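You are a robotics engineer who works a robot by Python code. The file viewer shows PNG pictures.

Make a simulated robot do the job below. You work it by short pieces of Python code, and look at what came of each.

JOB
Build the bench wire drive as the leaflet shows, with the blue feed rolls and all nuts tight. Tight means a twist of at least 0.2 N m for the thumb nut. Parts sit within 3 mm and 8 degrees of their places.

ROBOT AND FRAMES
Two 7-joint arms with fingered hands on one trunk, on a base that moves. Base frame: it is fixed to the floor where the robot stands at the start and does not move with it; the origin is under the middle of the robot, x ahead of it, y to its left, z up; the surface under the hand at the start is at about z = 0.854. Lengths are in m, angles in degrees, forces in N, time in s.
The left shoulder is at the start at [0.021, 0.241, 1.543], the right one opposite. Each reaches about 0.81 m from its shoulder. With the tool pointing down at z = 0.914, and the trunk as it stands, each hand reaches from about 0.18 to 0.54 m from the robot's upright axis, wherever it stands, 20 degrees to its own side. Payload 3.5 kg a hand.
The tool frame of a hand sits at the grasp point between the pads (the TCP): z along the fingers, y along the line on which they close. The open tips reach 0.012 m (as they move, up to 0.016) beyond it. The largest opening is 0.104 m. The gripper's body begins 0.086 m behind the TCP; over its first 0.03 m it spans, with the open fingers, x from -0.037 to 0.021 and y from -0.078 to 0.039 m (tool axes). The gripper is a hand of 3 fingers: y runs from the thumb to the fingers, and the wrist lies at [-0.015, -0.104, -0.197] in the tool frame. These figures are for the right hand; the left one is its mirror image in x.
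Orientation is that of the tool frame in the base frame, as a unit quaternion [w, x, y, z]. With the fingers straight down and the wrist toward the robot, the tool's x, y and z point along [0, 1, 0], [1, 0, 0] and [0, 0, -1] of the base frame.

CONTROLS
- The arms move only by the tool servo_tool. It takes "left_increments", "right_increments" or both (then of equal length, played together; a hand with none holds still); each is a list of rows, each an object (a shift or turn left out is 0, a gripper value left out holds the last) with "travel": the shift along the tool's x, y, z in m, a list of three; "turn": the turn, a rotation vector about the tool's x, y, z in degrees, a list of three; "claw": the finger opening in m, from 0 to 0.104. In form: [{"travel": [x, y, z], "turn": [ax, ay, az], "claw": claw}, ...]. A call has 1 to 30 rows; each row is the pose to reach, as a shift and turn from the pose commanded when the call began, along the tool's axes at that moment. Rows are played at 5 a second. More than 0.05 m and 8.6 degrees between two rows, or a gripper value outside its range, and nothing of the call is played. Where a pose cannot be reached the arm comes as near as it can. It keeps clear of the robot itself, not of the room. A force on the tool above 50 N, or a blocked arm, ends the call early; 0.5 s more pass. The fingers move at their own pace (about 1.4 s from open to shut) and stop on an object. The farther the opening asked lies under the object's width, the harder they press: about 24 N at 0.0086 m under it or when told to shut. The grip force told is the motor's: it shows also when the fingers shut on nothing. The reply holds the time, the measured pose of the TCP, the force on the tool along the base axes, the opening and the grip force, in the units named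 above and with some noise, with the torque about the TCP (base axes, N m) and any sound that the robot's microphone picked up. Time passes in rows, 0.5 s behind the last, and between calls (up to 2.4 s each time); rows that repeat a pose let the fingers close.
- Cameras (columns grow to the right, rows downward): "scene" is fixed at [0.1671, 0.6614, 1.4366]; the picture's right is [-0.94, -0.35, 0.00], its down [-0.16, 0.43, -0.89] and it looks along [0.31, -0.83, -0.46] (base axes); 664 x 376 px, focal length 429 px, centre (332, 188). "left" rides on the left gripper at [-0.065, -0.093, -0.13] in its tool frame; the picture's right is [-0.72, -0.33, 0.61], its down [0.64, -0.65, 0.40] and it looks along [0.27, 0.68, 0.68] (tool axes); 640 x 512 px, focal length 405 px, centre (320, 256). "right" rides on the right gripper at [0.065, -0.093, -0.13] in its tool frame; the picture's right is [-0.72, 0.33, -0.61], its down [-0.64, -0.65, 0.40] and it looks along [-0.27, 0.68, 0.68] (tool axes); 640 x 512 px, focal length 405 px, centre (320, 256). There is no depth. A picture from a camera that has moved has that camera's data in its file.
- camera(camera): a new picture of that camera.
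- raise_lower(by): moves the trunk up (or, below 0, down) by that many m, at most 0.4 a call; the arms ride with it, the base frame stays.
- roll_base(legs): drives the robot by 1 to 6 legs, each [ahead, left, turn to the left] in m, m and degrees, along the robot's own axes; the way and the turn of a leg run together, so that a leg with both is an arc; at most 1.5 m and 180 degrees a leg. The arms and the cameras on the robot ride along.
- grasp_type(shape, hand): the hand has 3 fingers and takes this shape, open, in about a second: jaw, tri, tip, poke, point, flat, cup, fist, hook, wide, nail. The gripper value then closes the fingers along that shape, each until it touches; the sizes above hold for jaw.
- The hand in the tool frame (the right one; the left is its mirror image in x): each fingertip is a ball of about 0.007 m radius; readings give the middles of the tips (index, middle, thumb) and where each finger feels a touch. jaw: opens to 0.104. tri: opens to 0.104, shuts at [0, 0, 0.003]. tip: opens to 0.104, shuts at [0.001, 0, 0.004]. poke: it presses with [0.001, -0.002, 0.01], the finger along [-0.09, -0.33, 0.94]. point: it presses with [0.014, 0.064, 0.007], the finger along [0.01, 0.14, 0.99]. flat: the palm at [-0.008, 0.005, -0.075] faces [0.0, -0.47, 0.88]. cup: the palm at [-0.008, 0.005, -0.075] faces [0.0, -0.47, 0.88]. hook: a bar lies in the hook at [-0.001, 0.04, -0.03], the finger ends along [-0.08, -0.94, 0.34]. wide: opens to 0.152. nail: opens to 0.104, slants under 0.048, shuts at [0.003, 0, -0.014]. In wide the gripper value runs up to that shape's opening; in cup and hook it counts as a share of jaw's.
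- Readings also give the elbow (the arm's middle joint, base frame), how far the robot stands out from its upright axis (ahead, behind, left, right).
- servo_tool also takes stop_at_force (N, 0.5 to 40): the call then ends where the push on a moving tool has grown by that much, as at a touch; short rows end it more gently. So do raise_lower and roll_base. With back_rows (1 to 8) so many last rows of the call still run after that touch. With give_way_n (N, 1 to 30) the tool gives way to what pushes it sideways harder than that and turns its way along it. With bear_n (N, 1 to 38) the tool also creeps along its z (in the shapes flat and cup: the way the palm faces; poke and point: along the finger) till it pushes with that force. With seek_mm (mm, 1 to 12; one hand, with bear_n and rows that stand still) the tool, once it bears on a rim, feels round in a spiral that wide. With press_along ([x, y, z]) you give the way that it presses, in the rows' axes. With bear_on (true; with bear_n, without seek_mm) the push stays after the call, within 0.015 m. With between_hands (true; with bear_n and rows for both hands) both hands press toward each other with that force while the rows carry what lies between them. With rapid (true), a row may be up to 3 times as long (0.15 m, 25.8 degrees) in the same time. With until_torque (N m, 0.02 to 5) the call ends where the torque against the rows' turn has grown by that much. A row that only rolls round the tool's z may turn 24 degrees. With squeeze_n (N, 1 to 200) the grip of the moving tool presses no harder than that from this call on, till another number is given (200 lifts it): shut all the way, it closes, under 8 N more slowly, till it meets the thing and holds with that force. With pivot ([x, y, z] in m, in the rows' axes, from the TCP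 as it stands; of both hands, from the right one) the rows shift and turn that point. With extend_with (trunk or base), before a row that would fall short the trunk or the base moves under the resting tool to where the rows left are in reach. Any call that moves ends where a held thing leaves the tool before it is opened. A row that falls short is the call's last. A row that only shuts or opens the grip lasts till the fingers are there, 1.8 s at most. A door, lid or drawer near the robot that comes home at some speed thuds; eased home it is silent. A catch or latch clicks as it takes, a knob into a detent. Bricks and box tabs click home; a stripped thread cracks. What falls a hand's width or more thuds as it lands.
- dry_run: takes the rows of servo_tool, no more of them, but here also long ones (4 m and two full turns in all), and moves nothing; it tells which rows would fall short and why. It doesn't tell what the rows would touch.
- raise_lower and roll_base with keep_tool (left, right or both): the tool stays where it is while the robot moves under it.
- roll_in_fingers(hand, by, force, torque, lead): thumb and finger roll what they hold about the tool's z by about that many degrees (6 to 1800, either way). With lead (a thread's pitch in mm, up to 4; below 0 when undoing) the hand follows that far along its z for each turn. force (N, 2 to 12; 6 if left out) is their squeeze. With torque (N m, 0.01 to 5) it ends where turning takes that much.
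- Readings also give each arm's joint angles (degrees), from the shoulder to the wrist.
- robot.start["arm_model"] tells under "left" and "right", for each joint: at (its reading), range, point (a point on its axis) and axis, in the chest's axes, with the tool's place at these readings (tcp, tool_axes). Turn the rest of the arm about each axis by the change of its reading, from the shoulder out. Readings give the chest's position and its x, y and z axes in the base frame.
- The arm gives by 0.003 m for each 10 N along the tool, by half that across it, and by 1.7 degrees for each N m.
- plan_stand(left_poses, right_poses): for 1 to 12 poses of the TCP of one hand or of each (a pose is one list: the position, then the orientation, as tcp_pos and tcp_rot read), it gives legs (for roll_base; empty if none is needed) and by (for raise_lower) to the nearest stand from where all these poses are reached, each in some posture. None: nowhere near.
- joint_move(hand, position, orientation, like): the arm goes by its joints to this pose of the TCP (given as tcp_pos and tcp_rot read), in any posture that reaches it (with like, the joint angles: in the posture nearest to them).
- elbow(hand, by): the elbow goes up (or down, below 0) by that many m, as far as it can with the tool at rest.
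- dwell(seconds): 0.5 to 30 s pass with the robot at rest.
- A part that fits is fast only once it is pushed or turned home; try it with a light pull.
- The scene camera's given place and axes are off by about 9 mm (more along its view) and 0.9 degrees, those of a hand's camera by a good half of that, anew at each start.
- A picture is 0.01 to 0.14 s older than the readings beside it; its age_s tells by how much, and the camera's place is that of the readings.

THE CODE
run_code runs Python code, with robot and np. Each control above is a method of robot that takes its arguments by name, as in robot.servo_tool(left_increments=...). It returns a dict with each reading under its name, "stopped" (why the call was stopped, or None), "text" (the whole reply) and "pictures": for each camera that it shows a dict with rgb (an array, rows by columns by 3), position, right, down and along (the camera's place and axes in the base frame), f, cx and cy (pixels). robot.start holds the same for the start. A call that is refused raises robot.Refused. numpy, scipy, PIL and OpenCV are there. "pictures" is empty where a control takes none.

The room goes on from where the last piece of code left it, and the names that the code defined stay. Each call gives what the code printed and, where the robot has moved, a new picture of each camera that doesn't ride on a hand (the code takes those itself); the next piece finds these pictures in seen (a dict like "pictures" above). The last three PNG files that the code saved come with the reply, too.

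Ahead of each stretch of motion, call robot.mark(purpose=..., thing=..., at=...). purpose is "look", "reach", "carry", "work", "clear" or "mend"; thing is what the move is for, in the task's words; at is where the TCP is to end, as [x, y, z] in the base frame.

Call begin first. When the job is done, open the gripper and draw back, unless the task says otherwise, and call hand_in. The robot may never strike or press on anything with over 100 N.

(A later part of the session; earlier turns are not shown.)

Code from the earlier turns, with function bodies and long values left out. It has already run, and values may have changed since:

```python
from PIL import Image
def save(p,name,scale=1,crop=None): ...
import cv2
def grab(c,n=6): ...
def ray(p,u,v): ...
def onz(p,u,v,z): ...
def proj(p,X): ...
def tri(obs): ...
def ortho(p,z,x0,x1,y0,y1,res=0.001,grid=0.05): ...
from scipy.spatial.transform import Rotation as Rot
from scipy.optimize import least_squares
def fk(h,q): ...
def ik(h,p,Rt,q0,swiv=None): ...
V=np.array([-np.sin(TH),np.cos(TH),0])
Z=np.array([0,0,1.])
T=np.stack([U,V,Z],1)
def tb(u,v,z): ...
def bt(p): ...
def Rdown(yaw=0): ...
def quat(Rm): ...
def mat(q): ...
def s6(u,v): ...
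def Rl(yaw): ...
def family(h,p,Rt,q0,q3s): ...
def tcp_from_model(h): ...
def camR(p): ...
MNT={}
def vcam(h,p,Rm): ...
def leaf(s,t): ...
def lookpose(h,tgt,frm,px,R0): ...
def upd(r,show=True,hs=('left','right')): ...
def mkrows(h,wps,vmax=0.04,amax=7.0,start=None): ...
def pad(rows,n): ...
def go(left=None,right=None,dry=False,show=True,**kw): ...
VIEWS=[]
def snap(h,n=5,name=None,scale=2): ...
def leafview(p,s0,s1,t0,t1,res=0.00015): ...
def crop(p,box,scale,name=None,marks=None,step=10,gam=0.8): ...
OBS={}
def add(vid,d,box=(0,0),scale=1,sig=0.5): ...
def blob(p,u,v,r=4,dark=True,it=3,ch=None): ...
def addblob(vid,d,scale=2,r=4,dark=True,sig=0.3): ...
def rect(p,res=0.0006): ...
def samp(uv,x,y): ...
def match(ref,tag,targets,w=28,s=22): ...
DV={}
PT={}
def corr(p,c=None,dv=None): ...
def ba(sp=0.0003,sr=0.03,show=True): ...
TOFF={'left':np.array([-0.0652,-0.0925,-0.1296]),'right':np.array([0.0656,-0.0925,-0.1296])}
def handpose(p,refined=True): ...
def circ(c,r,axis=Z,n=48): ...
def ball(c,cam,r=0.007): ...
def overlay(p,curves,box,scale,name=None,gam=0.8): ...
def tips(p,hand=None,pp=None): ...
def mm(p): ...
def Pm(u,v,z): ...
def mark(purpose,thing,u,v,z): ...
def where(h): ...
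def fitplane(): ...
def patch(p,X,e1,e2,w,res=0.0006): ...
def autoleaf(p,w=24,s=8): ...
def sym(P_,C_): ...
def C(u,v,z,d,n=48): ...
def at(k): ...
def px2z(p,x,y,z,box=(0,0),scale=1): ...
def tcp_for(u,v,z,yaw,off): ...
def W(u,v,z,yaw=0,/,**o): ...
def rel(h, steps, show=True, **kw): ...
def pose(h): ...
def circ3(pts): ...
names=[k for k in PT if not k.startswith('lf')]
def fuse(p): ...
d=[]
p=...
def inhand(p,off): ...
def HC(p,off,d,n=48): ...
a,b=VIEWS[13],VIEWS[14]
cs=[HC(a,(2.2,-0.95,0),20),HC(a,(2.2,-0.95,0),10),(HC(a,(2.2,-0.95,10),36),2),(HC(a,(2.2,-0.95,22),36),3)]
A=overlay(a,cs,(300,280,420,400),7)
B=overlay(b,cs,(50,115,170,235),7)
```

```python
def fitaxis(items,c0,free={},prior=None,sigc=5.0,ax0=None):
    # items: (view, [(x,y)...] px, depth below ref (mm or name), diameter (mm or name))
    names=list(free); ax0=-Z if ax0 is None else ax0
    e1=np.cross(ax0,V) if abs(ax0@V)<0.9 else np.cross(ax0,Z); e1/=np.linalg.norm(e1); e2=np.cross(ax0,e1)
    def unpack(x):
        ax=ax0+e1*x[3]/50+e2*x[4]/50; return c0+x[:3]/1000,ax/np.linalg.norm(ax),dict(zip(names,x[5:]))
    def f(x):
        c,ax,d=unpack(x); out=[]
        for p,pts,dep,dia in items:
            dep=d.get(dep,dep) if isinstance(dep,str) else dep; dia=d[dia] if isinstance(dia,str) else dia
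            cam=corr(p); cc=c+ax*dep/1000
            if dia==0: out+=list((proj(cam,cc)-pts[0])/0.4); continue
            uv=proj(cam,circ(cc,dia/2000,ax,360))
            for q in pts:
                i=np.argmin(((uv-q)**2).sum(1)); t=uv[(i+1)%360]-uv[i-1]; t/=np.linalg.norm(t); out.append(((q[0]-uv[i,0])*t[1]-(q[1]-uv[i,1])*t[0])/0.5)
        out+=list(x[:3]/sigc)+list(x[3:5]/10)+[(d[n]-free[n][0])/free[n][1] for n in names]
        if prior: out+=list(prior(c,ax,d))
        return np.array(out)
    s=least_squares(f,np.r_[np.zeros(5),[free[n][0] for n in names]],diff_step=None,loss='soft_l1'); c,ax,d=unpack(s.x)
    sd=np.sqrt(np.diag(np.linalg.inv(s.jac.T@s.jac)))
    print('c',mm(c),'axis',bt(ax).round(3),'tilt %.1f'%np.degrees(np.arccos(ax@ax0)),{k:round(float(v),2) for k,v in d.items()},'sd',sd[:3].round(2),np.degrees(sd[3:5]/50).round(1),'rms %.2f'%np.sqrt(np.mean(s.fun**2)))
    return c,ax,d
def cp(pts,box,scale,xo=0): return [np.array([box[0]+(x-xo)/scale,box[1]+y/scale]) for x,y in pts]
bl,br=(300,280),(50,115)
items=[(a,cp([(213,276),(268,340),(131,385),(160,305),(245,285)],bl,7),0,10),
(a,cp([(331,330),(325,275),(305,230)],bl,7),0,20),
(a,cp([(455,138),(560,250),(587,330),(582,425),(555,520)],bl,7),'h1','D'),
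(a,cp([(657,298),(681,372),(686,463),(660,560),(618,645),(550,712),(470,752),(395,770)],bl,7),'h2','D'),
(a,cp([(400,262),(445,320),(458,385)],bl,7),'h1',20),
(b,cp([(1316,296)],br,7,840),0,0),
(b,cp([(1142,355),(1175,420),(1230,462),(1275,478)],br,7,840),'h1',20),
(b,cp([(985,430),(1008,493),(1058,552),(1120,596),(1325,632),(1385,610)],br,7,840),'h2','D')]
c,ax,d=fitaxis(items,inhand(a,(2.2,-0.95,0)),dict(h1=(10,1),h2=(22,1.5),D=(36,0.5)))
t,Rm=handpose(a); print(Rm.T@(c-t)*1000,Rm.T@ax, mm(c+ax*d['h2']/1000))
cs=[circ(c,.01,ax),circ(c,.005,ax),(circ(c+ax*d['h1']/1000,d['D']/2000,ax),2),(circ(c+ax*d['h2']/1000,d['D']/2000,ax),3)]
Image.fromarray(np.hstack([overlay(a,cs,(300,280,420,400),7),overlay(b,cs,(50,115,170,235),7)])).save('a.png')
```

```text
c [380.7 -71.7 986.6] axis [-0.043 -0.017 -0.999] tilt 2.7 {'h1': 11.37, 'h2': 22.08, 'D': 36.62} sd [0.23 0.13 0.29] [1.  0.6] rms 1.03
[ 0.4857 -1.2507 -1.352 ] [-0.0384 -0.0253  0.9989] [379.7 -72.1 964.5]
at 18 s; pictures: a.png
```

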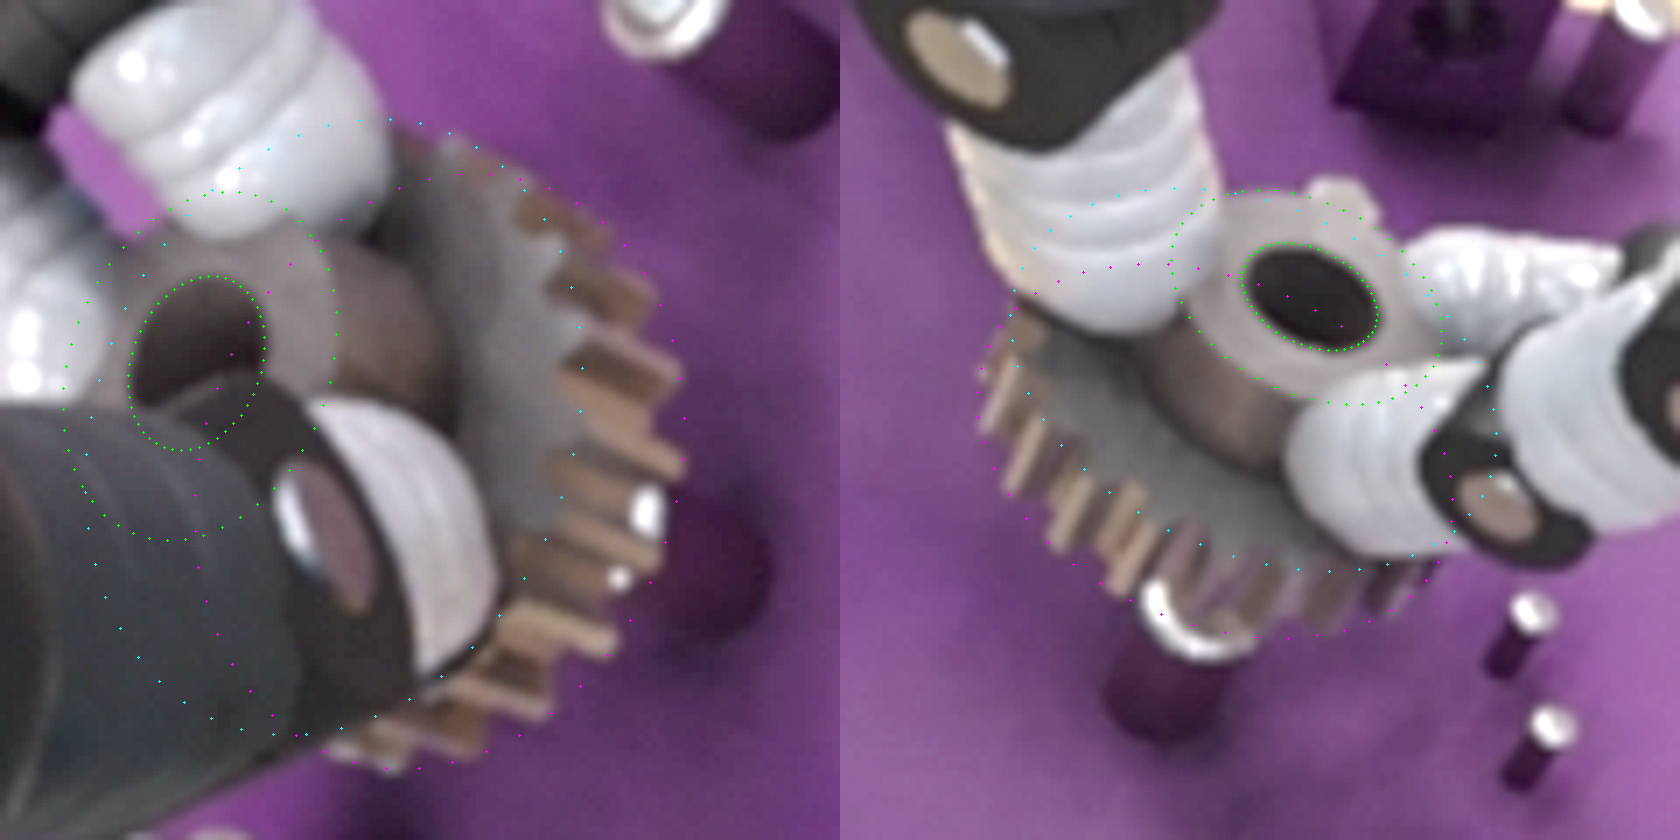

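```python
mark('work','pinion onto the motor shaft',385,-73.6,943)
r=rel('left',[(2,-.5,-7),(3.5,-.8,-14),(3.5,-.8,-20)]+[(3.5,-.8,-20-3*i) for i in range(1,9)],stop_at_force=5)
where('left'); b=snap('right'); crop(b,(40,120,200,280),6,'a.png');
```

```text
t 21.2 stopped: stopped in row 11 (left hand): the force on the tool changed by as much as was asked; the commanded pose now lies on the row's line, as far along as the tool got
  left [ 0.3856 -0.0742  0.9435] yaw -30.1 z [-0.003  0.003 -1.   ] F [-1.  -0.8  1. ] M [-0.01, -0.02, 0.01] open 0.0102 grip 15.1 q [29.4, 4.1, -61.4, 100.1, 5.1, -78.2, 35.7] elb [0.186 0.236 1.076]
  extra {'left_touch': [[-0.0032, 0.0058, 0.0029], [0.0083, 0.0062, 0.0044], [-0.0001, -0.0101, 0.0031]], "left joints allow a turn about the tool's z of": [130.0, -30.0], 'stopped in row 11 (left hand)': "the force on the tool changed by as much as was asked; the commanded pose now lies on the row's line, as far along as the tool got"}
left at [386.1 -74.  943. ] yaw -30.17 z [-0.0022  0.0029 -1.    ] tips [[-6.2, 9.3, 1.7], [10.5, 9.5, 3.7], [-0.4, -14.9, 3.0]]
view 15 right
at 21 s; pictures: scene, a.png
```

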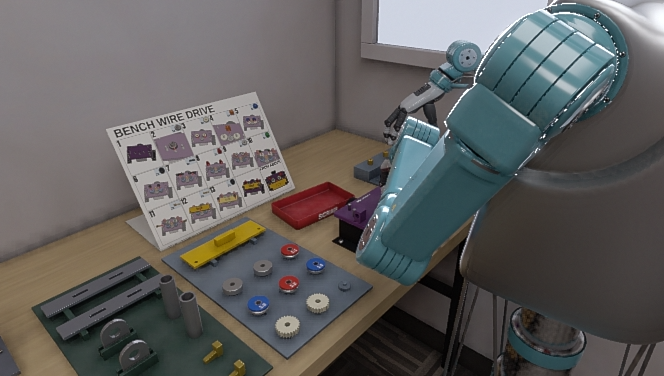

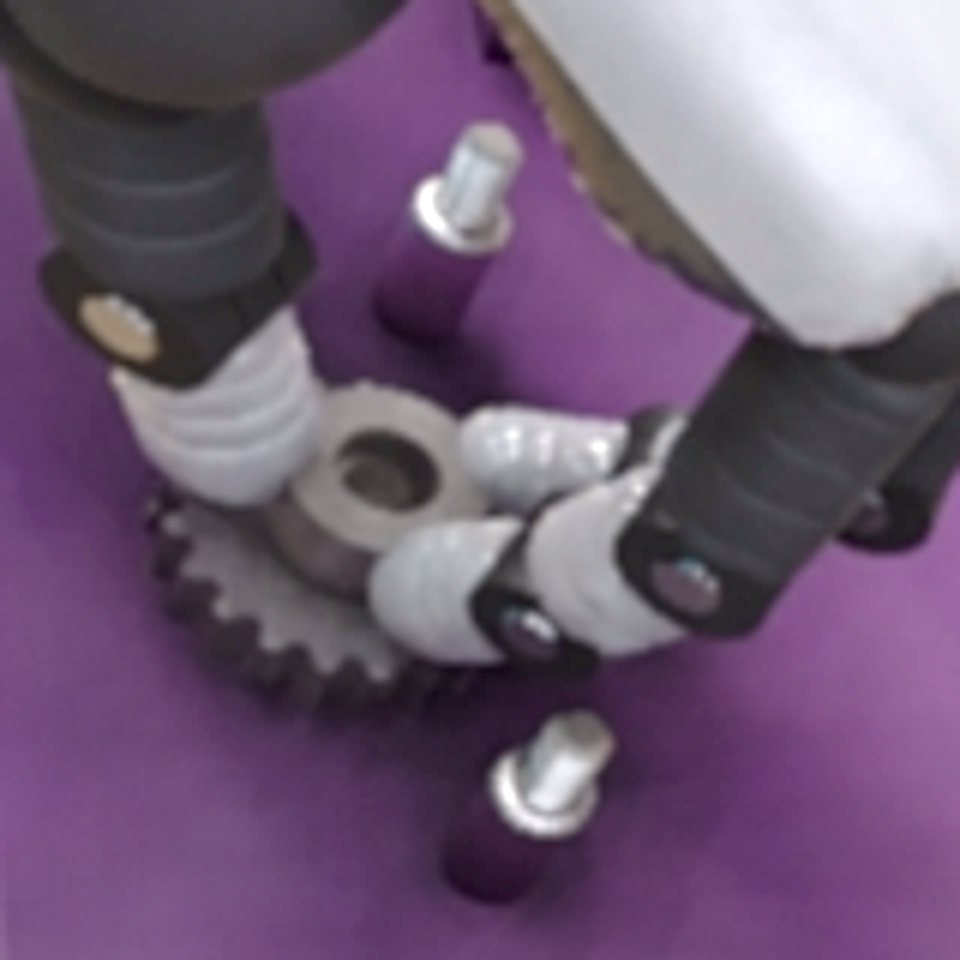

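```python
r=rel('left',[(0,0,0)]*6,bear_n=18)
where('left'); b=snap('right'); m=at('motor')
overlay(b,[C(m[0],m[1],944.3,20),C(m[0],m[1],944.3,10),(C(m[0],m[1],922.3,36.5),3),(C(m[0],m[1],933,36.5),2)],(40,150,180,270),8,'a.png');
```

```text
t 22.5 stopped: None
  left [ 0.3866 -0.0742  0.9408] yaw -30.2 z [ 0.001 -0.002 -1.   ] F [-2.   2.3 14. ] M [0.13, 0.03, 0.03] open 0.0112 grip 15.2 q [29.3, 4.0, -61.4, 99.4, 5.0, -77.5, 35.6] elb [0.186 0.234 1.079]
  extra {'left_mean force': [-2.92, 3.48, 13.95], 'left_touch': [[-0.0046, 0.0051, 0.0027], [0.0066, 0.0056, 0.0059], [0.0004, -0.0127, 0.0056]], 'right_mean force': [0.0, 0.0, -0.17], "left joints allow a turn about the tool's z of": [130.0, -30.0]}
left at [386.3 -74.2 940.9] yaw -30.29 z [ 0.0012 -0.0013 -1.    ] tips [[-7.4, 7.4, 3.4], [10.4, 8.1, 3.2], [0.0, -16.3, 1.3]]
view 16 right
at 23 s; pictures: scene, a.png
```

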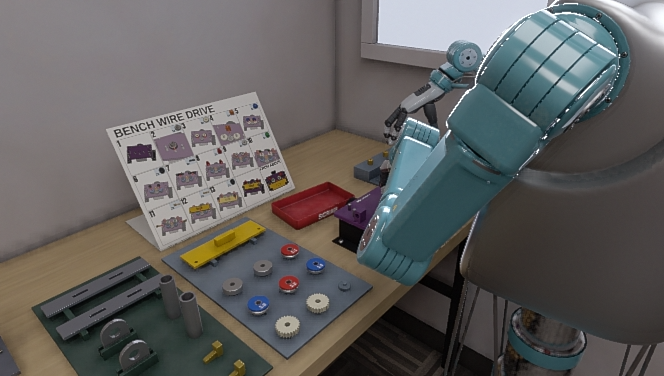

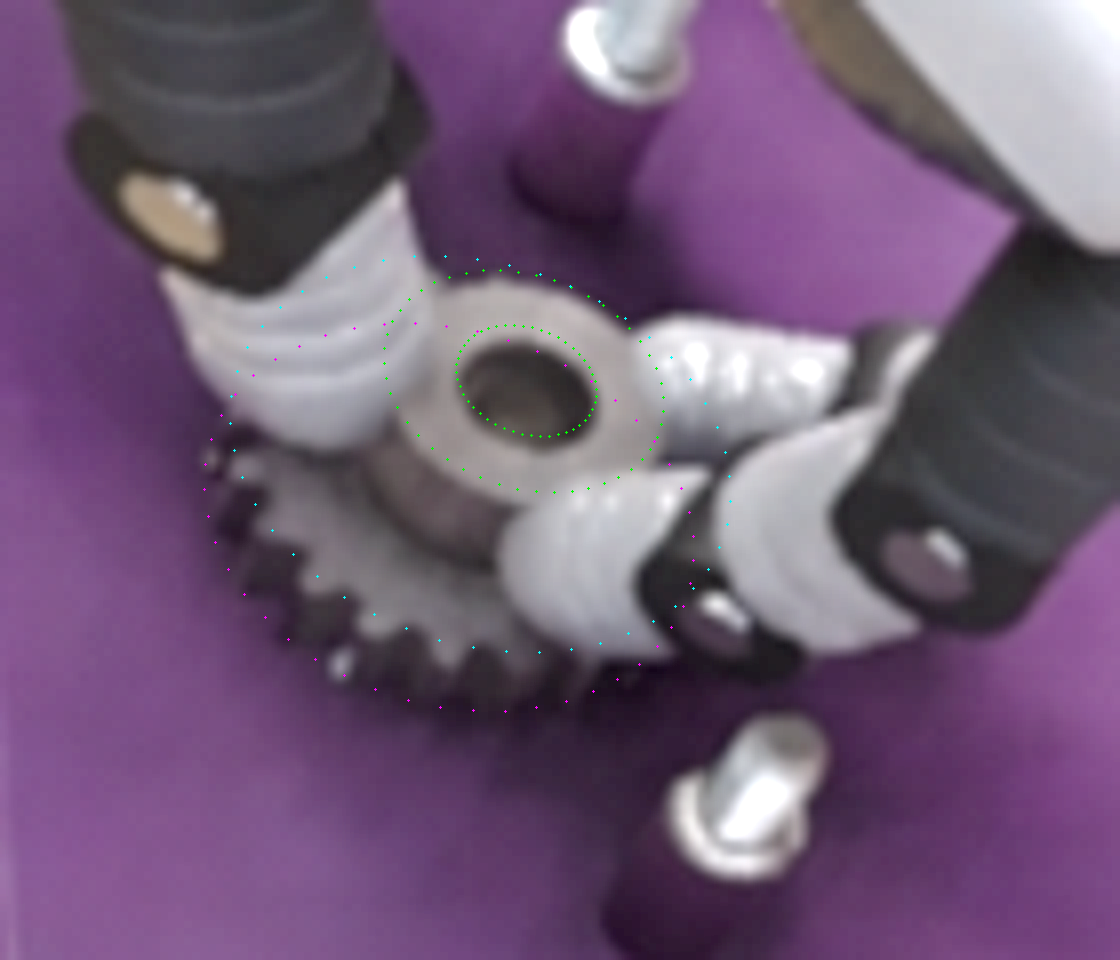

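```python
def loc(p,sp=0.0005,sr=0.05,leafm=True):
    fuse(p)
    if leafm: autoleaf(p)
    ks=[k for k in OBS if k[0]==p['id'] and k[1] in PT]
    if not ks: return
    X=np.array([PT[k[1]] for k in ks]); ob=np.array([OBS[k] for k in ks]); sv=np.r_[[sp]*3,[np.radians(sr)]*3]
    s=least_squares(lambda x:np.r_[((proj(corr(p,None,x),X)-ob[:,:2])/ob[:,2:]).ravel(),x/sv],np.zeros(6),x_scale=1e-3,loss='soft_l1')
    DV[p['id']]=s.x; e=proj(corr(p),X)-ob[:,:2]; print('loc',p['id'],len(ks),(s.x[:3]*1000).round(2),np.degrees(s.x[3:]).round(3),'rms %.2f'%np.sqrt((e**2).mean()),[(k[1],x.round(1).tolist()) for k,x in zip(ks,e) if not k[1].startswith('lf')])
def onaxis(p,x,y,u,v):
    c=corr(p); s=least_squares(lambda z:proj(c,Pm(u,v,z[0]))-[x,y],[940.]); return s.x[0].round(2),s.fun.round(2)
def reblob(p,ks,r=4,dark=True):
    for k in ks:
        u,v=proj(corr(p),PT[k]); OBS[(p['id'],k)]=(*blob(p,u,v,r,dark),0.3)
out=[]
for i in [15,16]:
    p=VIEWS[i]; fuse(p); reblob(p,['scr1','scr2'],3); reblob(p,['gholeR'],4) if 0 else None; loc(p)
    out.append(overlay(p,[C(m[0],m[1],944.3,20),C(m[0],m[1],944.3,10),(C(m[0],m[1],922.3,36.5),3),(C(m[0],m[1],933,36.5),2),C(*at('axR'),6)],(55,165,155,265),8))
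    print(onaxis(p,*blob(p,105,199,10),m[0],m[1]))
Image.fromarray(np.hstack(out)).save('a.png')
```

```text
leaf matches 15 57
loc 15 59 [0.07 0.14 0.29] [ 0.009 -0.017 -0.019] rms 0.08 [('scr1', [0.1, -0.0]), ('scr2', [-0.1, 0.1])]
(np.float64(944.3), array([-1.01, -0.5 ]))
leaf matches 16 56
loc 16 58 [ 0.59  0.3  -0.89] [ 0.011  0.019 -0.022] rms 0.06 [('scr1', [0.1, 0.0]), ('scr2', [0.0, 0.2])]
(np.float64(943.56), array([-0.7 , -0.36]))
at 23 s; pictures: a.png
```

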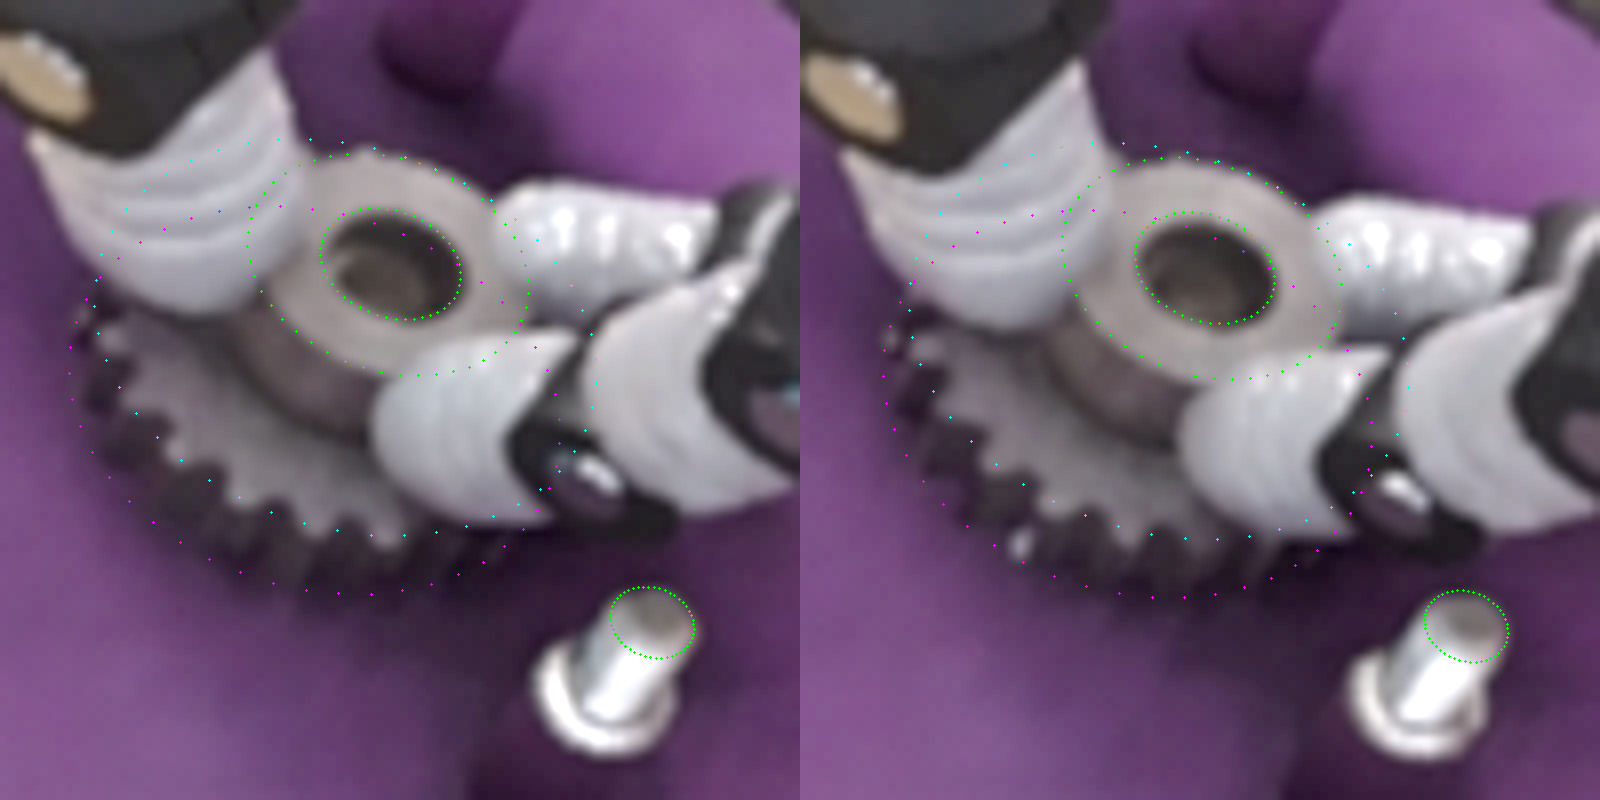

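```python
r=rel('left',[(0,0,2),(0,0,4),(0,0,5.5),(0,0,5.5),(0,0,5.5)])
where('left'); p=snap('right'); reblob(p,['scr1','scr2'],3); loc(p); print(onaxis(p,*blob(p,105,199,10),m[0],m[1]))
overlay(p,[C(m[0],m[1],944.3,20),C(m[0],m[1],944.3,10),(C(m[0],m[1],922.3,36.5),3),(C(m[0],m[1],933,36.5),2),C(*at('axR'),6)],(55,165,155,265),8,'a.png');
```

```text
t 23.6 stopped: None
  left [ 0.3867 -0.0741  0.941 ] yaw -30.2 z [-0.002 -0.001 -1.   ] F [-3.2 -0.1  6.7] M [0.02, -0.02, 0.0] open 0.0111 grip 14.7 q [29.3, 4.0, -61.3, 99.6, 5.1, -77.7, 35.5] elb [0.186 0.234 1.079]
  extra {'left_mean force': [-2.78, 2.08, 6.13], 'left_touch': [[-0.0036, 0.0053, 0.0027], [0.0067, 0.0053, 0.0041], [0.0, -0.0126, 0.0026]], 'right_mean force': [-0.01, -0.01, -0.19], "left joints allow a turn about the tool's z of": [130.0, -30.0]}
left at [386.6 -74.6 941. ] yaw -30.19 z [-0.0016 -0.0013 -1.    ] tips [[-7.4, 7.4, 3.4], [10.4, 8.1, 3.2], [-1.2, -16.0, 3.2]]
view 17 right
leaf matches 17 56
loc 17 58 [ 0.57  0.34 -0.79] [ 0.019  0.028 -0.013] rms 0.07 [('scr1', [0.1, 0.0]), ('scr2', [-0.1, 0.1])]
(np.float64(943.71), array([-0.91, -0.46]))
at 24 s; pictures: scene, a.png
```

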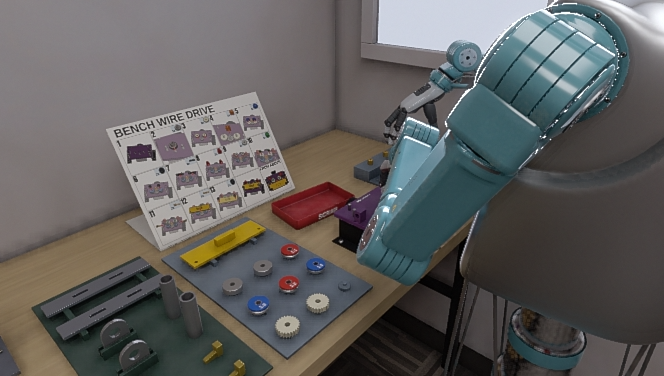

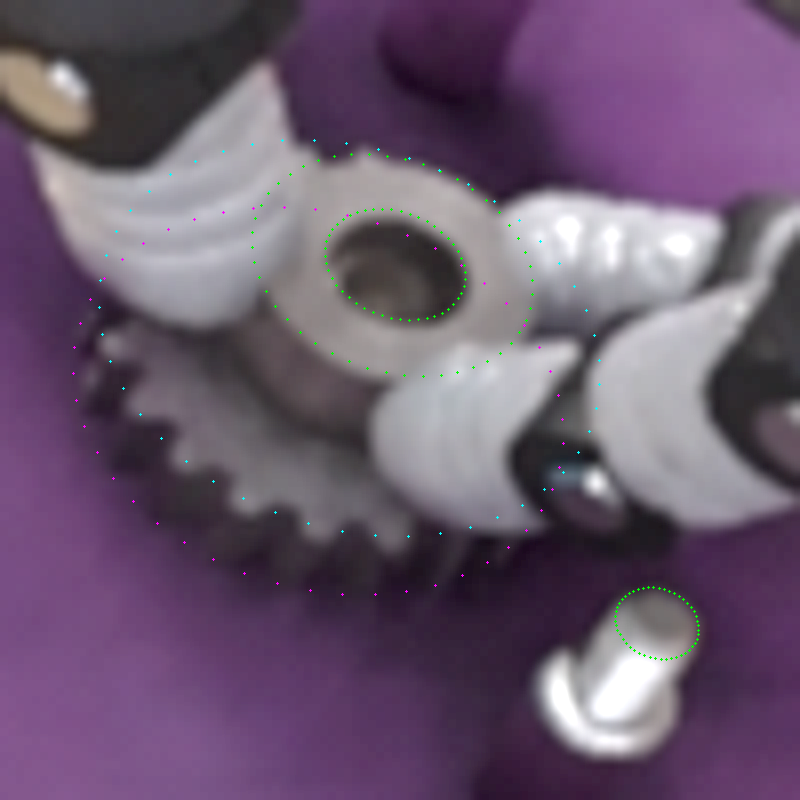

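```python
r=rel('left',[(-0.5,0,2),(-1,0.3,4),(-1,0.3,6),(-1,0.3,6),(-1,0.3,6)])
where('left'); p=snap('right'); reblob(p,['scr1','scr2'],3); loc(p); print(onaxis(p,*blob(p,105,198,10),m[0],m[1]))
overlay(p,[C(m[0],m[1],944.3,20),C(m[0],m[1],944.3,10),(C(m[0],m[1],922.3,36.5),3),(C(m[0],m[1],933,36.5),2),C(*at('axR'),6)],(55,165,155,265),8,'a.png');
```

```text
t 24.7 stopped: None
  left [ 0.3845 -0.0738  0.945 ] yaw -30.2 z [-0.003  0.003 -1.   ] F [ 0.   0.  -0.6] M [-0.03, 0.02, -0.01] open 0.0108 grip 14.9 q [29.3, 4.1, -61.2, 100.4, 5.1, -78.6, 35.5] elb [0.186 0.239 1.076]
  extra {'left_mean force': [-0.09, -0.03, -0.84], 'left_touch': [[-0.0036, 0.0059, 0.003], [0.008, 0.0064, 0.0045], [0.0007, -0.0106, 0.002]], 'right_mean force': [-0.27, -0.4, 0.01], "left joints allow a turn about the tool's z of": [130.0, -30.0]}
left at [385.2 -73.2 945.6] yaw -30.24 z [-0.0027  0.0021 -1.    ] tips [[-7.3, 9.4, 2.6], [10.8, 9.1, 4.0], [-1.9, -15.5, 2.2]]
view 18 right
leaf matches 18 56
loc 18 58 [-0.16 -0.53 -1.61] [ 0.009  0.028 -0.022] rms 0.08 [('scr1', [-0.0, -0.1]), ('scr2', [-0.2, 0.1])]
(np.float64(946.24), array([-0.39, -0.19]))
at 25 s; pictures: scene, a.png
```

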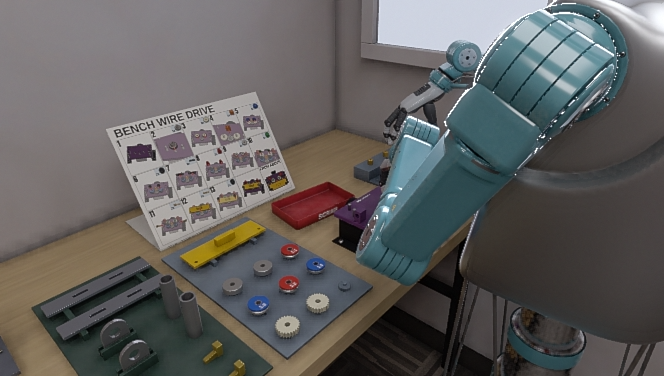

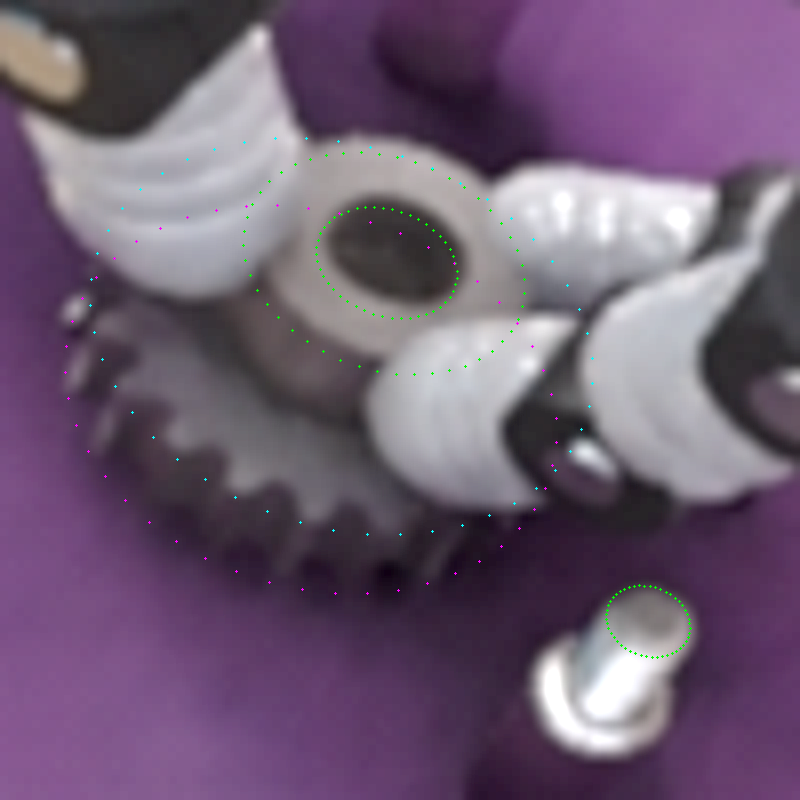

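```python
r=rel('left',[(0,0,-2),(0,0,-4)]+[(0,0,-4)]*9,bear_n=32,squeeze_n=22)
where('left'); p=snap('right'); reblob(p,['scr1','scr2'],3); loc(p); print(onaxis(p,*blob(p,105,198,10),m[0],m[1]))
overlay(p,[C(m[0],m[1],944.3,20),C(m[0],m[1],944.3,10),(C(m[0],m[1],922.3,36.5),3),(C(m[0],m[1],933,36.5),2),C(*at('axR'),6)],(55,165,155,265),8,'a.png');
```

```text
t 27.1 stopped: None
  left [ 0.3859 -0.0765  0.941 ] yaw -30.2 z [ 0.005 -0.003 -1.   ] F [-4.1  4.7 31.1] M [0.28, 0.07, 0.04] open 0.0086 grip 22.4 q [29.0, 3.9, -61.2, 99.4, 4.6, -77.2, 35.5] elb [0.186 0.233 1.077]
  extra {'left_mean force': [-2.36, 6.54, 30.82], 'left_touch': [[-0.0049, 0.0047, 0.0031], [0.0079, 0.0048, 0.0078], [-0.0002, -0.0135, 0.0064]], 'right_mean force': [0.05, -0.2, 0.04], "left joints allow a turn about the tool's z of": [130.0, -30.0]}
left at [385.9 -75.8 941.5] yaw -30.23 z [ 0.0052 -0.0037 -1.    ] tips [[-8.0, 7.2, 2.7], [11.6, 8.1, 2.6], [0.2, -16.2, 3.3]]
view 19 right
leaf matches 19 56
loc 19 58 [-0.24  0.4  -0.19] [-0.016 -0.033 -0.034] rms 0.07 [('scr1', [0.1, -0.0]), ('scr2', [-0.2, 0.1])]
(np.float64(943.49), array([-0.57, -0.29]))
at 27 s; pictures: scene, a.png
```

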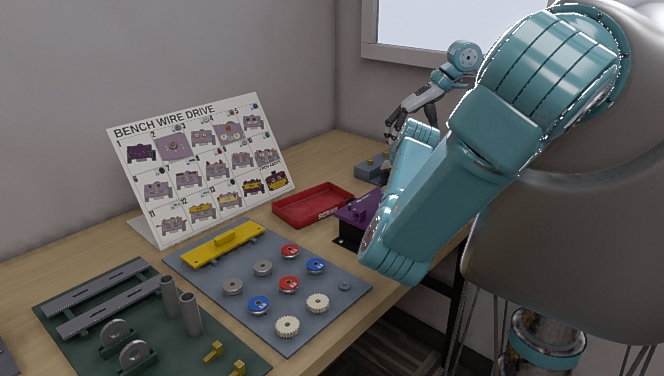

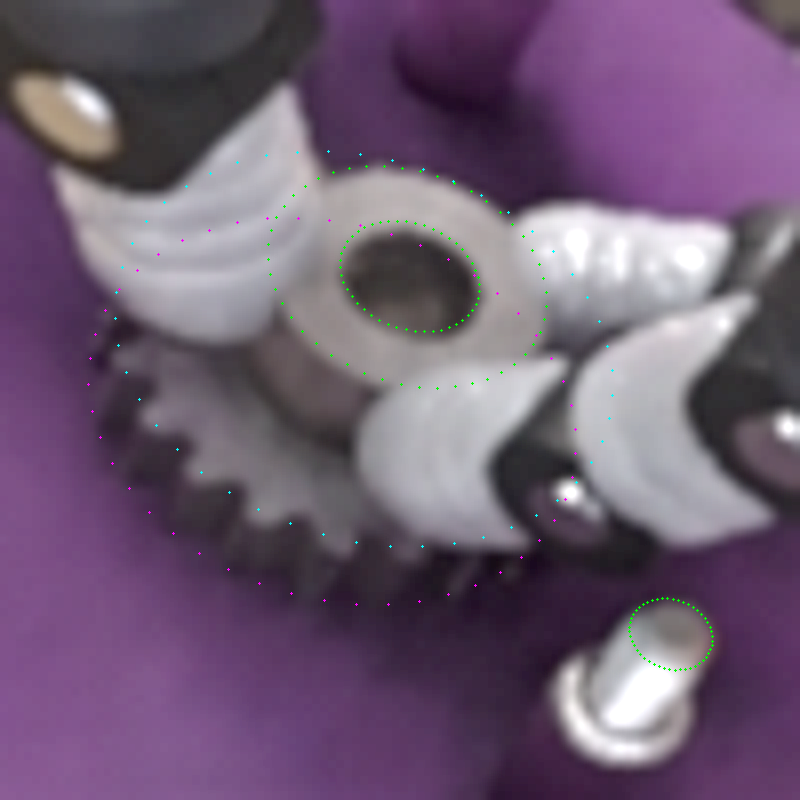

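```python
r=rel('left',[(0,0,4),(0,0,8),(0,0,11),(0,0,11),(0,0,11)])
where('left')
```

```text
t 28.2 stopped: None
  left [ 0.3843 -0.075   0.9423] yaw -30.1 z [ 0.002  0.001 -1.   ] F [-2.1 -0.3  9.3] M [0.02, -0.06, 0.0] open 0.0083 grip 22.1 q [28.9, 4.0, -61.2, 99.8, 4.6, -77.6, 35.4] elb [0.184 0.236 1.076]
  extra {'left_mean force': [-1.37, 0.98, 8.85], 'left_touch': [[-0.0048, 0.0043, 0.0032], [0.0078, 0.0052, 0.0064], [0.0001, -0.0103, 0.0035]], 'right_mean force': [-0.62, -0.11, 0.14], "left joints allow a turn about the tool's z of": [130.0, -30.0]}
left at [385.5 -75.2 942.1] yaw -30.22 z [ 0.0024 -0.0012 -1.    ] tips [[-8.0, 7.2, 2.7], [12.1, 7.8, 3.9], [0.2, -16.2, 3.3]]
at 28 s; pictures: scene
```

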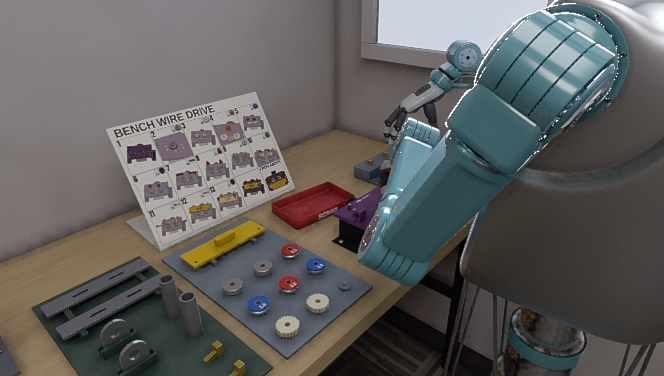

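```python
r=rel('left',[(0,0,3.5),(0,0,7),(0,0,7),(0,0,7)])
where('left'); p=snap('right'); reblob(p,['scr1','scr2'],3); loc(p); print(onaxis(p,*blob(p,105,198,10),m[0],m[1]))
```

```text
t 29.1 stopped: None
  left [ 0.3837 -0.0742  0.9437] yaw -30.1 z [-0.003  0.003 -1.   ] F [-1.7 -1.2 -0.9] M [-0.04, -0.02, -0.02] open 0.0075 grip 21.7 q [29.0, 4.0, -61.0, 100.2, 5.0, -78.4, 35.3] elb [0.186 0.236 1.079]
  extra {'left_mean force': [-1.84, -0.44, -1.03], 'left_touch': [[-0.0054, 0.0048, 0.0029], [0.0081, 0.0065, 0.0037], [-0.0003, -0.0096, 0.0028]], 'right_mean force': [0.49, 0.77, 0.47], "left joints allow a turn about the tool's z of": [130.0, -30.0]}
left at [384.8 -74.3 943.6] yaw -30.19 z [-0.0015  0.0026 -1.    ] tips [[-8.7, 8.4, 2.7], [12.0, 9.2, 3.6], [0.7, -15.6, 1.5]]
view 20 right
leaf matches 20 57
loc 20 59 [-0.25  0.02 -0.09] [ 0.014 -0.048  0.013] rms 0.08 [('scr1', [0.1, -0.2]), ('scr2', [-0.1, 0.1])]
(np.float64(944.72), array([-0.93, -0.46]))
at 29 s; pictures: scene
```

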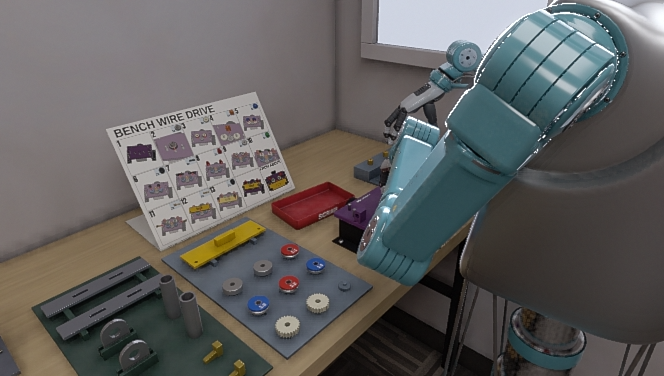

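```python
mark('clear','pinion',385,-74,1000)
r=rel('left',[(0,0,-1.5),(0,0,-1.5,0.026),(0,0,8),(0,0,30)],show=False)
u,v,z=at('gearA'); g=tcp_for(u,v,930,-10,(1.2,0,0))
mark('reach','white gear',g[0],g[1],877)
r=go(left=[W(386,-65,1005,-30,claw=0.04),W(380,40,1012,-22,claw=0.062),W(355,180,985,-12),W(*g,-10)])
where('left'); a=snap('left',name='a.png'); b=snap('right'); reblob(b,['scr1','scr2'],3); loc(b); loc(a)
overlay(b,[C(m[0],m[1],943.7,10)],(45,155,165,275),8,'b.png');
```

```text
t 33.7 stopped: None
  left [0.3438 0.2311 0.9282] yaw -10.0 z [-0.001 -0.007 -1.   ] F [ 0.4 -1.4 -0.4] M [0.0, 0.02, 0.02] open 0.0599 grip 0.1 q [-1.6, 50.5, -32.0, 129.4, 13.5, -63.9, 44.2] elb [0.049 0.463 1.136]
  extra {"left joints allow a turn about the tool's z of": [240.0, -90.0]}
left at [344.1 231.3 928.7] yaw -10.00 z [-0.0003 -0.007  -1.    ] tips [[-5.3, 38.2, 3.5], [10.7, 37.9, 4.5], [0.3, -38.5, 3.1]]
view 21 left
view 22 right
leaf matches 22 56
loc 22 58 [-0.44 -0.08 -0.51] [ 0.021 -0.031 -0.006] rms 0.08 [('scr1', [0.0, -0.1]), ('scr2', [-0.2, 0.1])]
leaf matches 21 18
loc 21 18 [0.21 0.16 0.17] [-0.027  0.022  0.01 ] rms 0.11 []
at 34 s; pictures: scene, a.png, b.png
```

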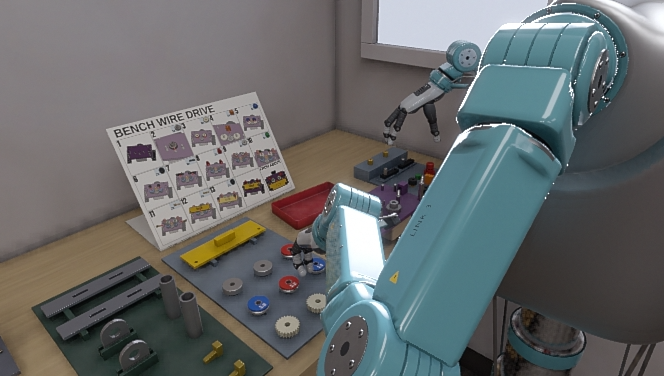

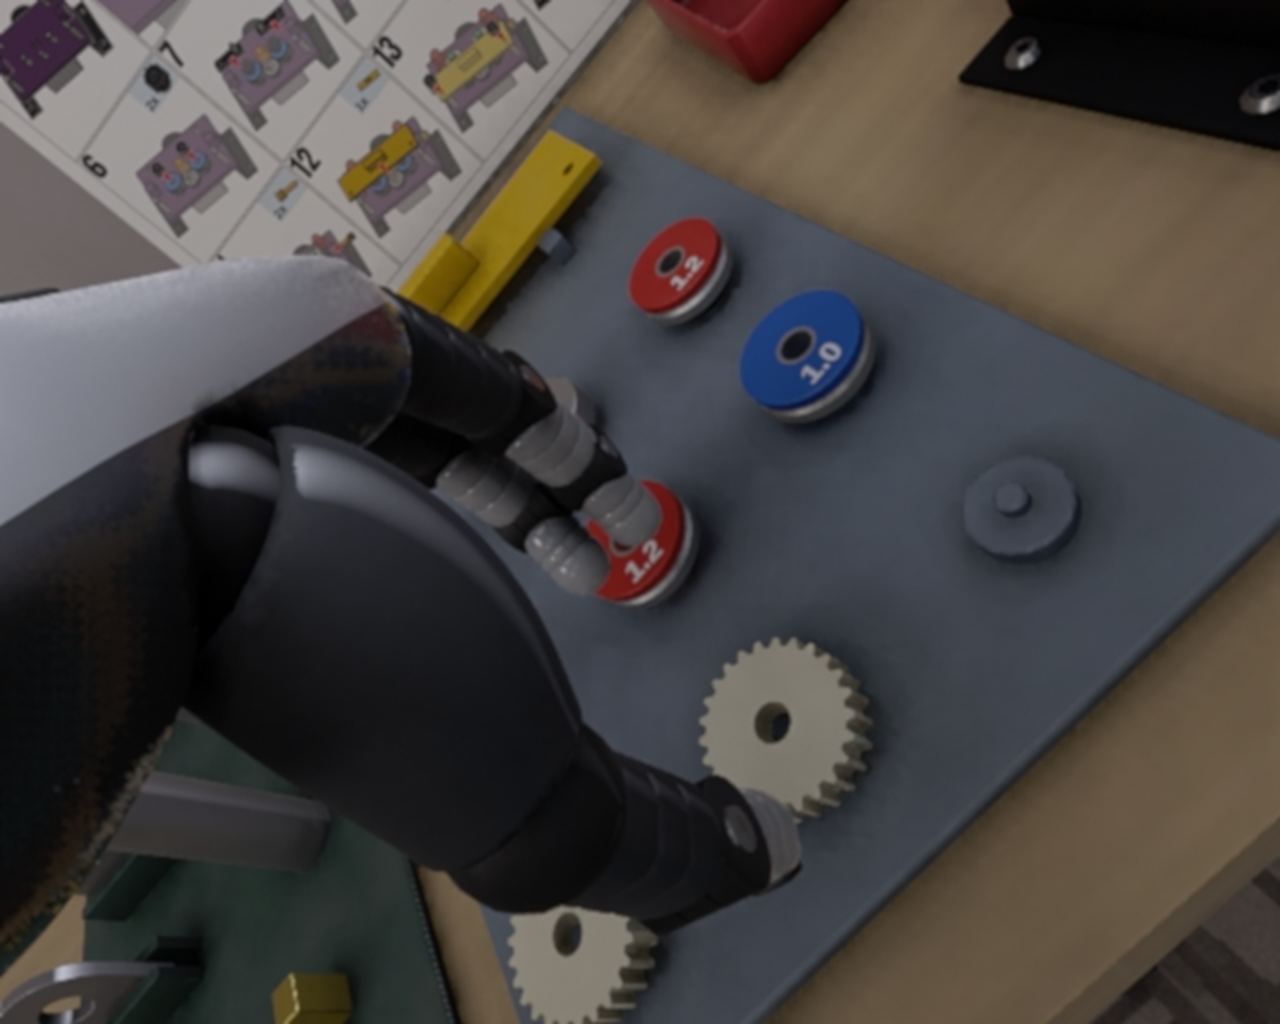

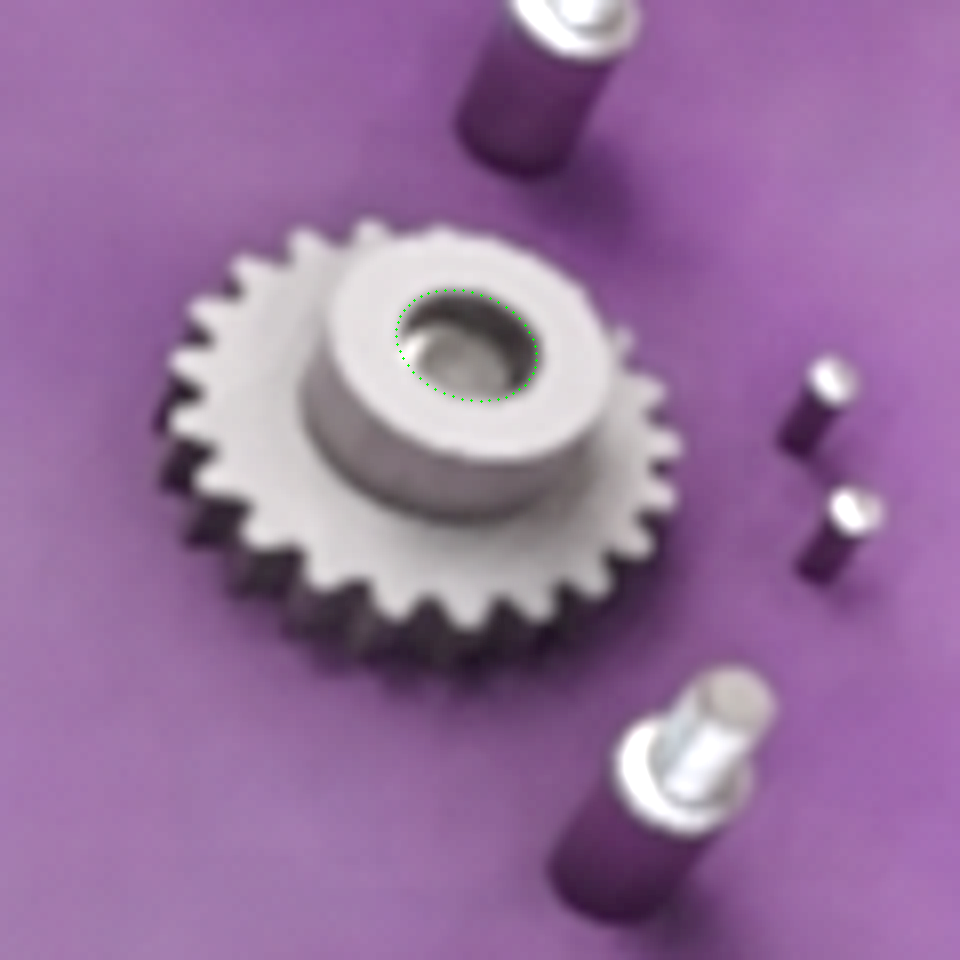

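```python
def ring(p,c,r,angs,ch=None):
    pts=np.array([Pm(c[0]+r*np.cos(t),c[1]+r*np.sin(t),c[2]) for t in np.radians(angs)])
    uv=proj(corr(p),pts).astype(np.float32); g=p['rgb'].astype(np.float32); g=g[...,1] if ch is None else ch(g)
    return cv2.remap(g,uv[None,:,0]-.5,uv[None,:,1]-.5,cv2.INTER_CUBIC)[0]
def teeth(p,c,r,a0,a1,Ns):
    angs=np.arange(a0,a1,0.5); s=ring(p,c,r,angs); s=s-cv2.GaussianBlur(s[None],(0,0),20)[0]; w=np.hanning(len(s))**0.5
    out={}
    for N in Ns:
        f=(s*w*np.exp(-1j*N*np.radians(angs))).sum()/w.sum(); out[N]=(round(float(abs(f)),1),round(float((-np.degrees(np.angle(f))/N)%(360/N)),2))
    return out
def topview(p,c,half=30,res=0.08,name=None):
    us=np.arange(c[0]+half,c[0]-half,-res); vs=np.arange(c[1]+half,c[1]-half,-res); Vg,Ug=np.meshgrid(vs,us)
    pts=np.stack([Ug,Vg,np.full_like(Ug,c[2])],-1).reshape(-1,3)/1000@T.T
    uv=proj(corr(p),pts).reshape(Ug.shape+(2,)).astype(np.float32)
    a=cv2.remap(p['rgb'],uv[...,0]-.5,uv[...,1]-.5,cv2.INTER_CUBIC).astype(float); a=np.ascontiguousarray((255*np.clip(a/max(60,np.percentile(a,99.5)),0,1)**0.8).astype(np.uint8))
    n=a.shape[0]
    for k in range(-int(half//5)*5,int(half)+1,5):
        for j in range(-int(half//5)*5,int(half)+1,5):
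            cv2.circle(a,(int((half-k)/res),int((half-j)/res)),3 if k==j==0 else 1,(0,255,0),-1)
    if name: Image.fromarray(a).save(name)
    return a
add(21,dict(gearA=(772,722),gearB=(568,935),blueA=(796,346),redA=(670,262)),(0,0),2,0.4); reblob(a,['scr4','gholeR'],3); loc(a)
pc=(m[0],m[1],932.8); print(teeth(b,pc,17,-180,180,range(19,26))); print(teeth(b,pc,17,-160,-40,[22]),teeth(b,pc,17,100,200,[22]))
gc=at('gearA'); print(teeth(a,gc,21,-170,110,range(25,32))); print(teeth(a,gc,21,-20,110,[28]))
Image.fromarray(np.hstack([topview(b,pc),topview(a,gc)])).save('a.png')
```

```text
leaf matches 21 18
loc 21 24 [-0.    0.23 -0.1 ] [-0.034  0.046  0.028] rms 0.18 [('gearA', [0.1, 0.6]), ('gearB', [-0.5, 0.0]), ('blueA', [0.1, -0.2]), ('redA', [0.2, -0.2]), ('scr4', [-0.2, 0.0]), ('gholeR', [0.2, -0.5])]
{19: (0.6, 18.33), 20: (2.5, 11.83), 21: (10.5, 13.49), 22: (5.8, 10.43), 23: (4.4, 8.42), 24: (2.7, 10.66), 25: (1.0, 10.3)}
{22: (13.1, 9.34)} {22: (17.4, 4.99)}
{25: (16.0, 0.37), 26: (9.6, 12.74), 27: (0.1, 10.65), 28: (1.1, 3.07), 29: (0.5, 7.58), 30: (0.4, 10.58), 31: (0.5, 10.91)}
{28: (5.6, 4.34)}
at 34 s; pictures: a.png
```

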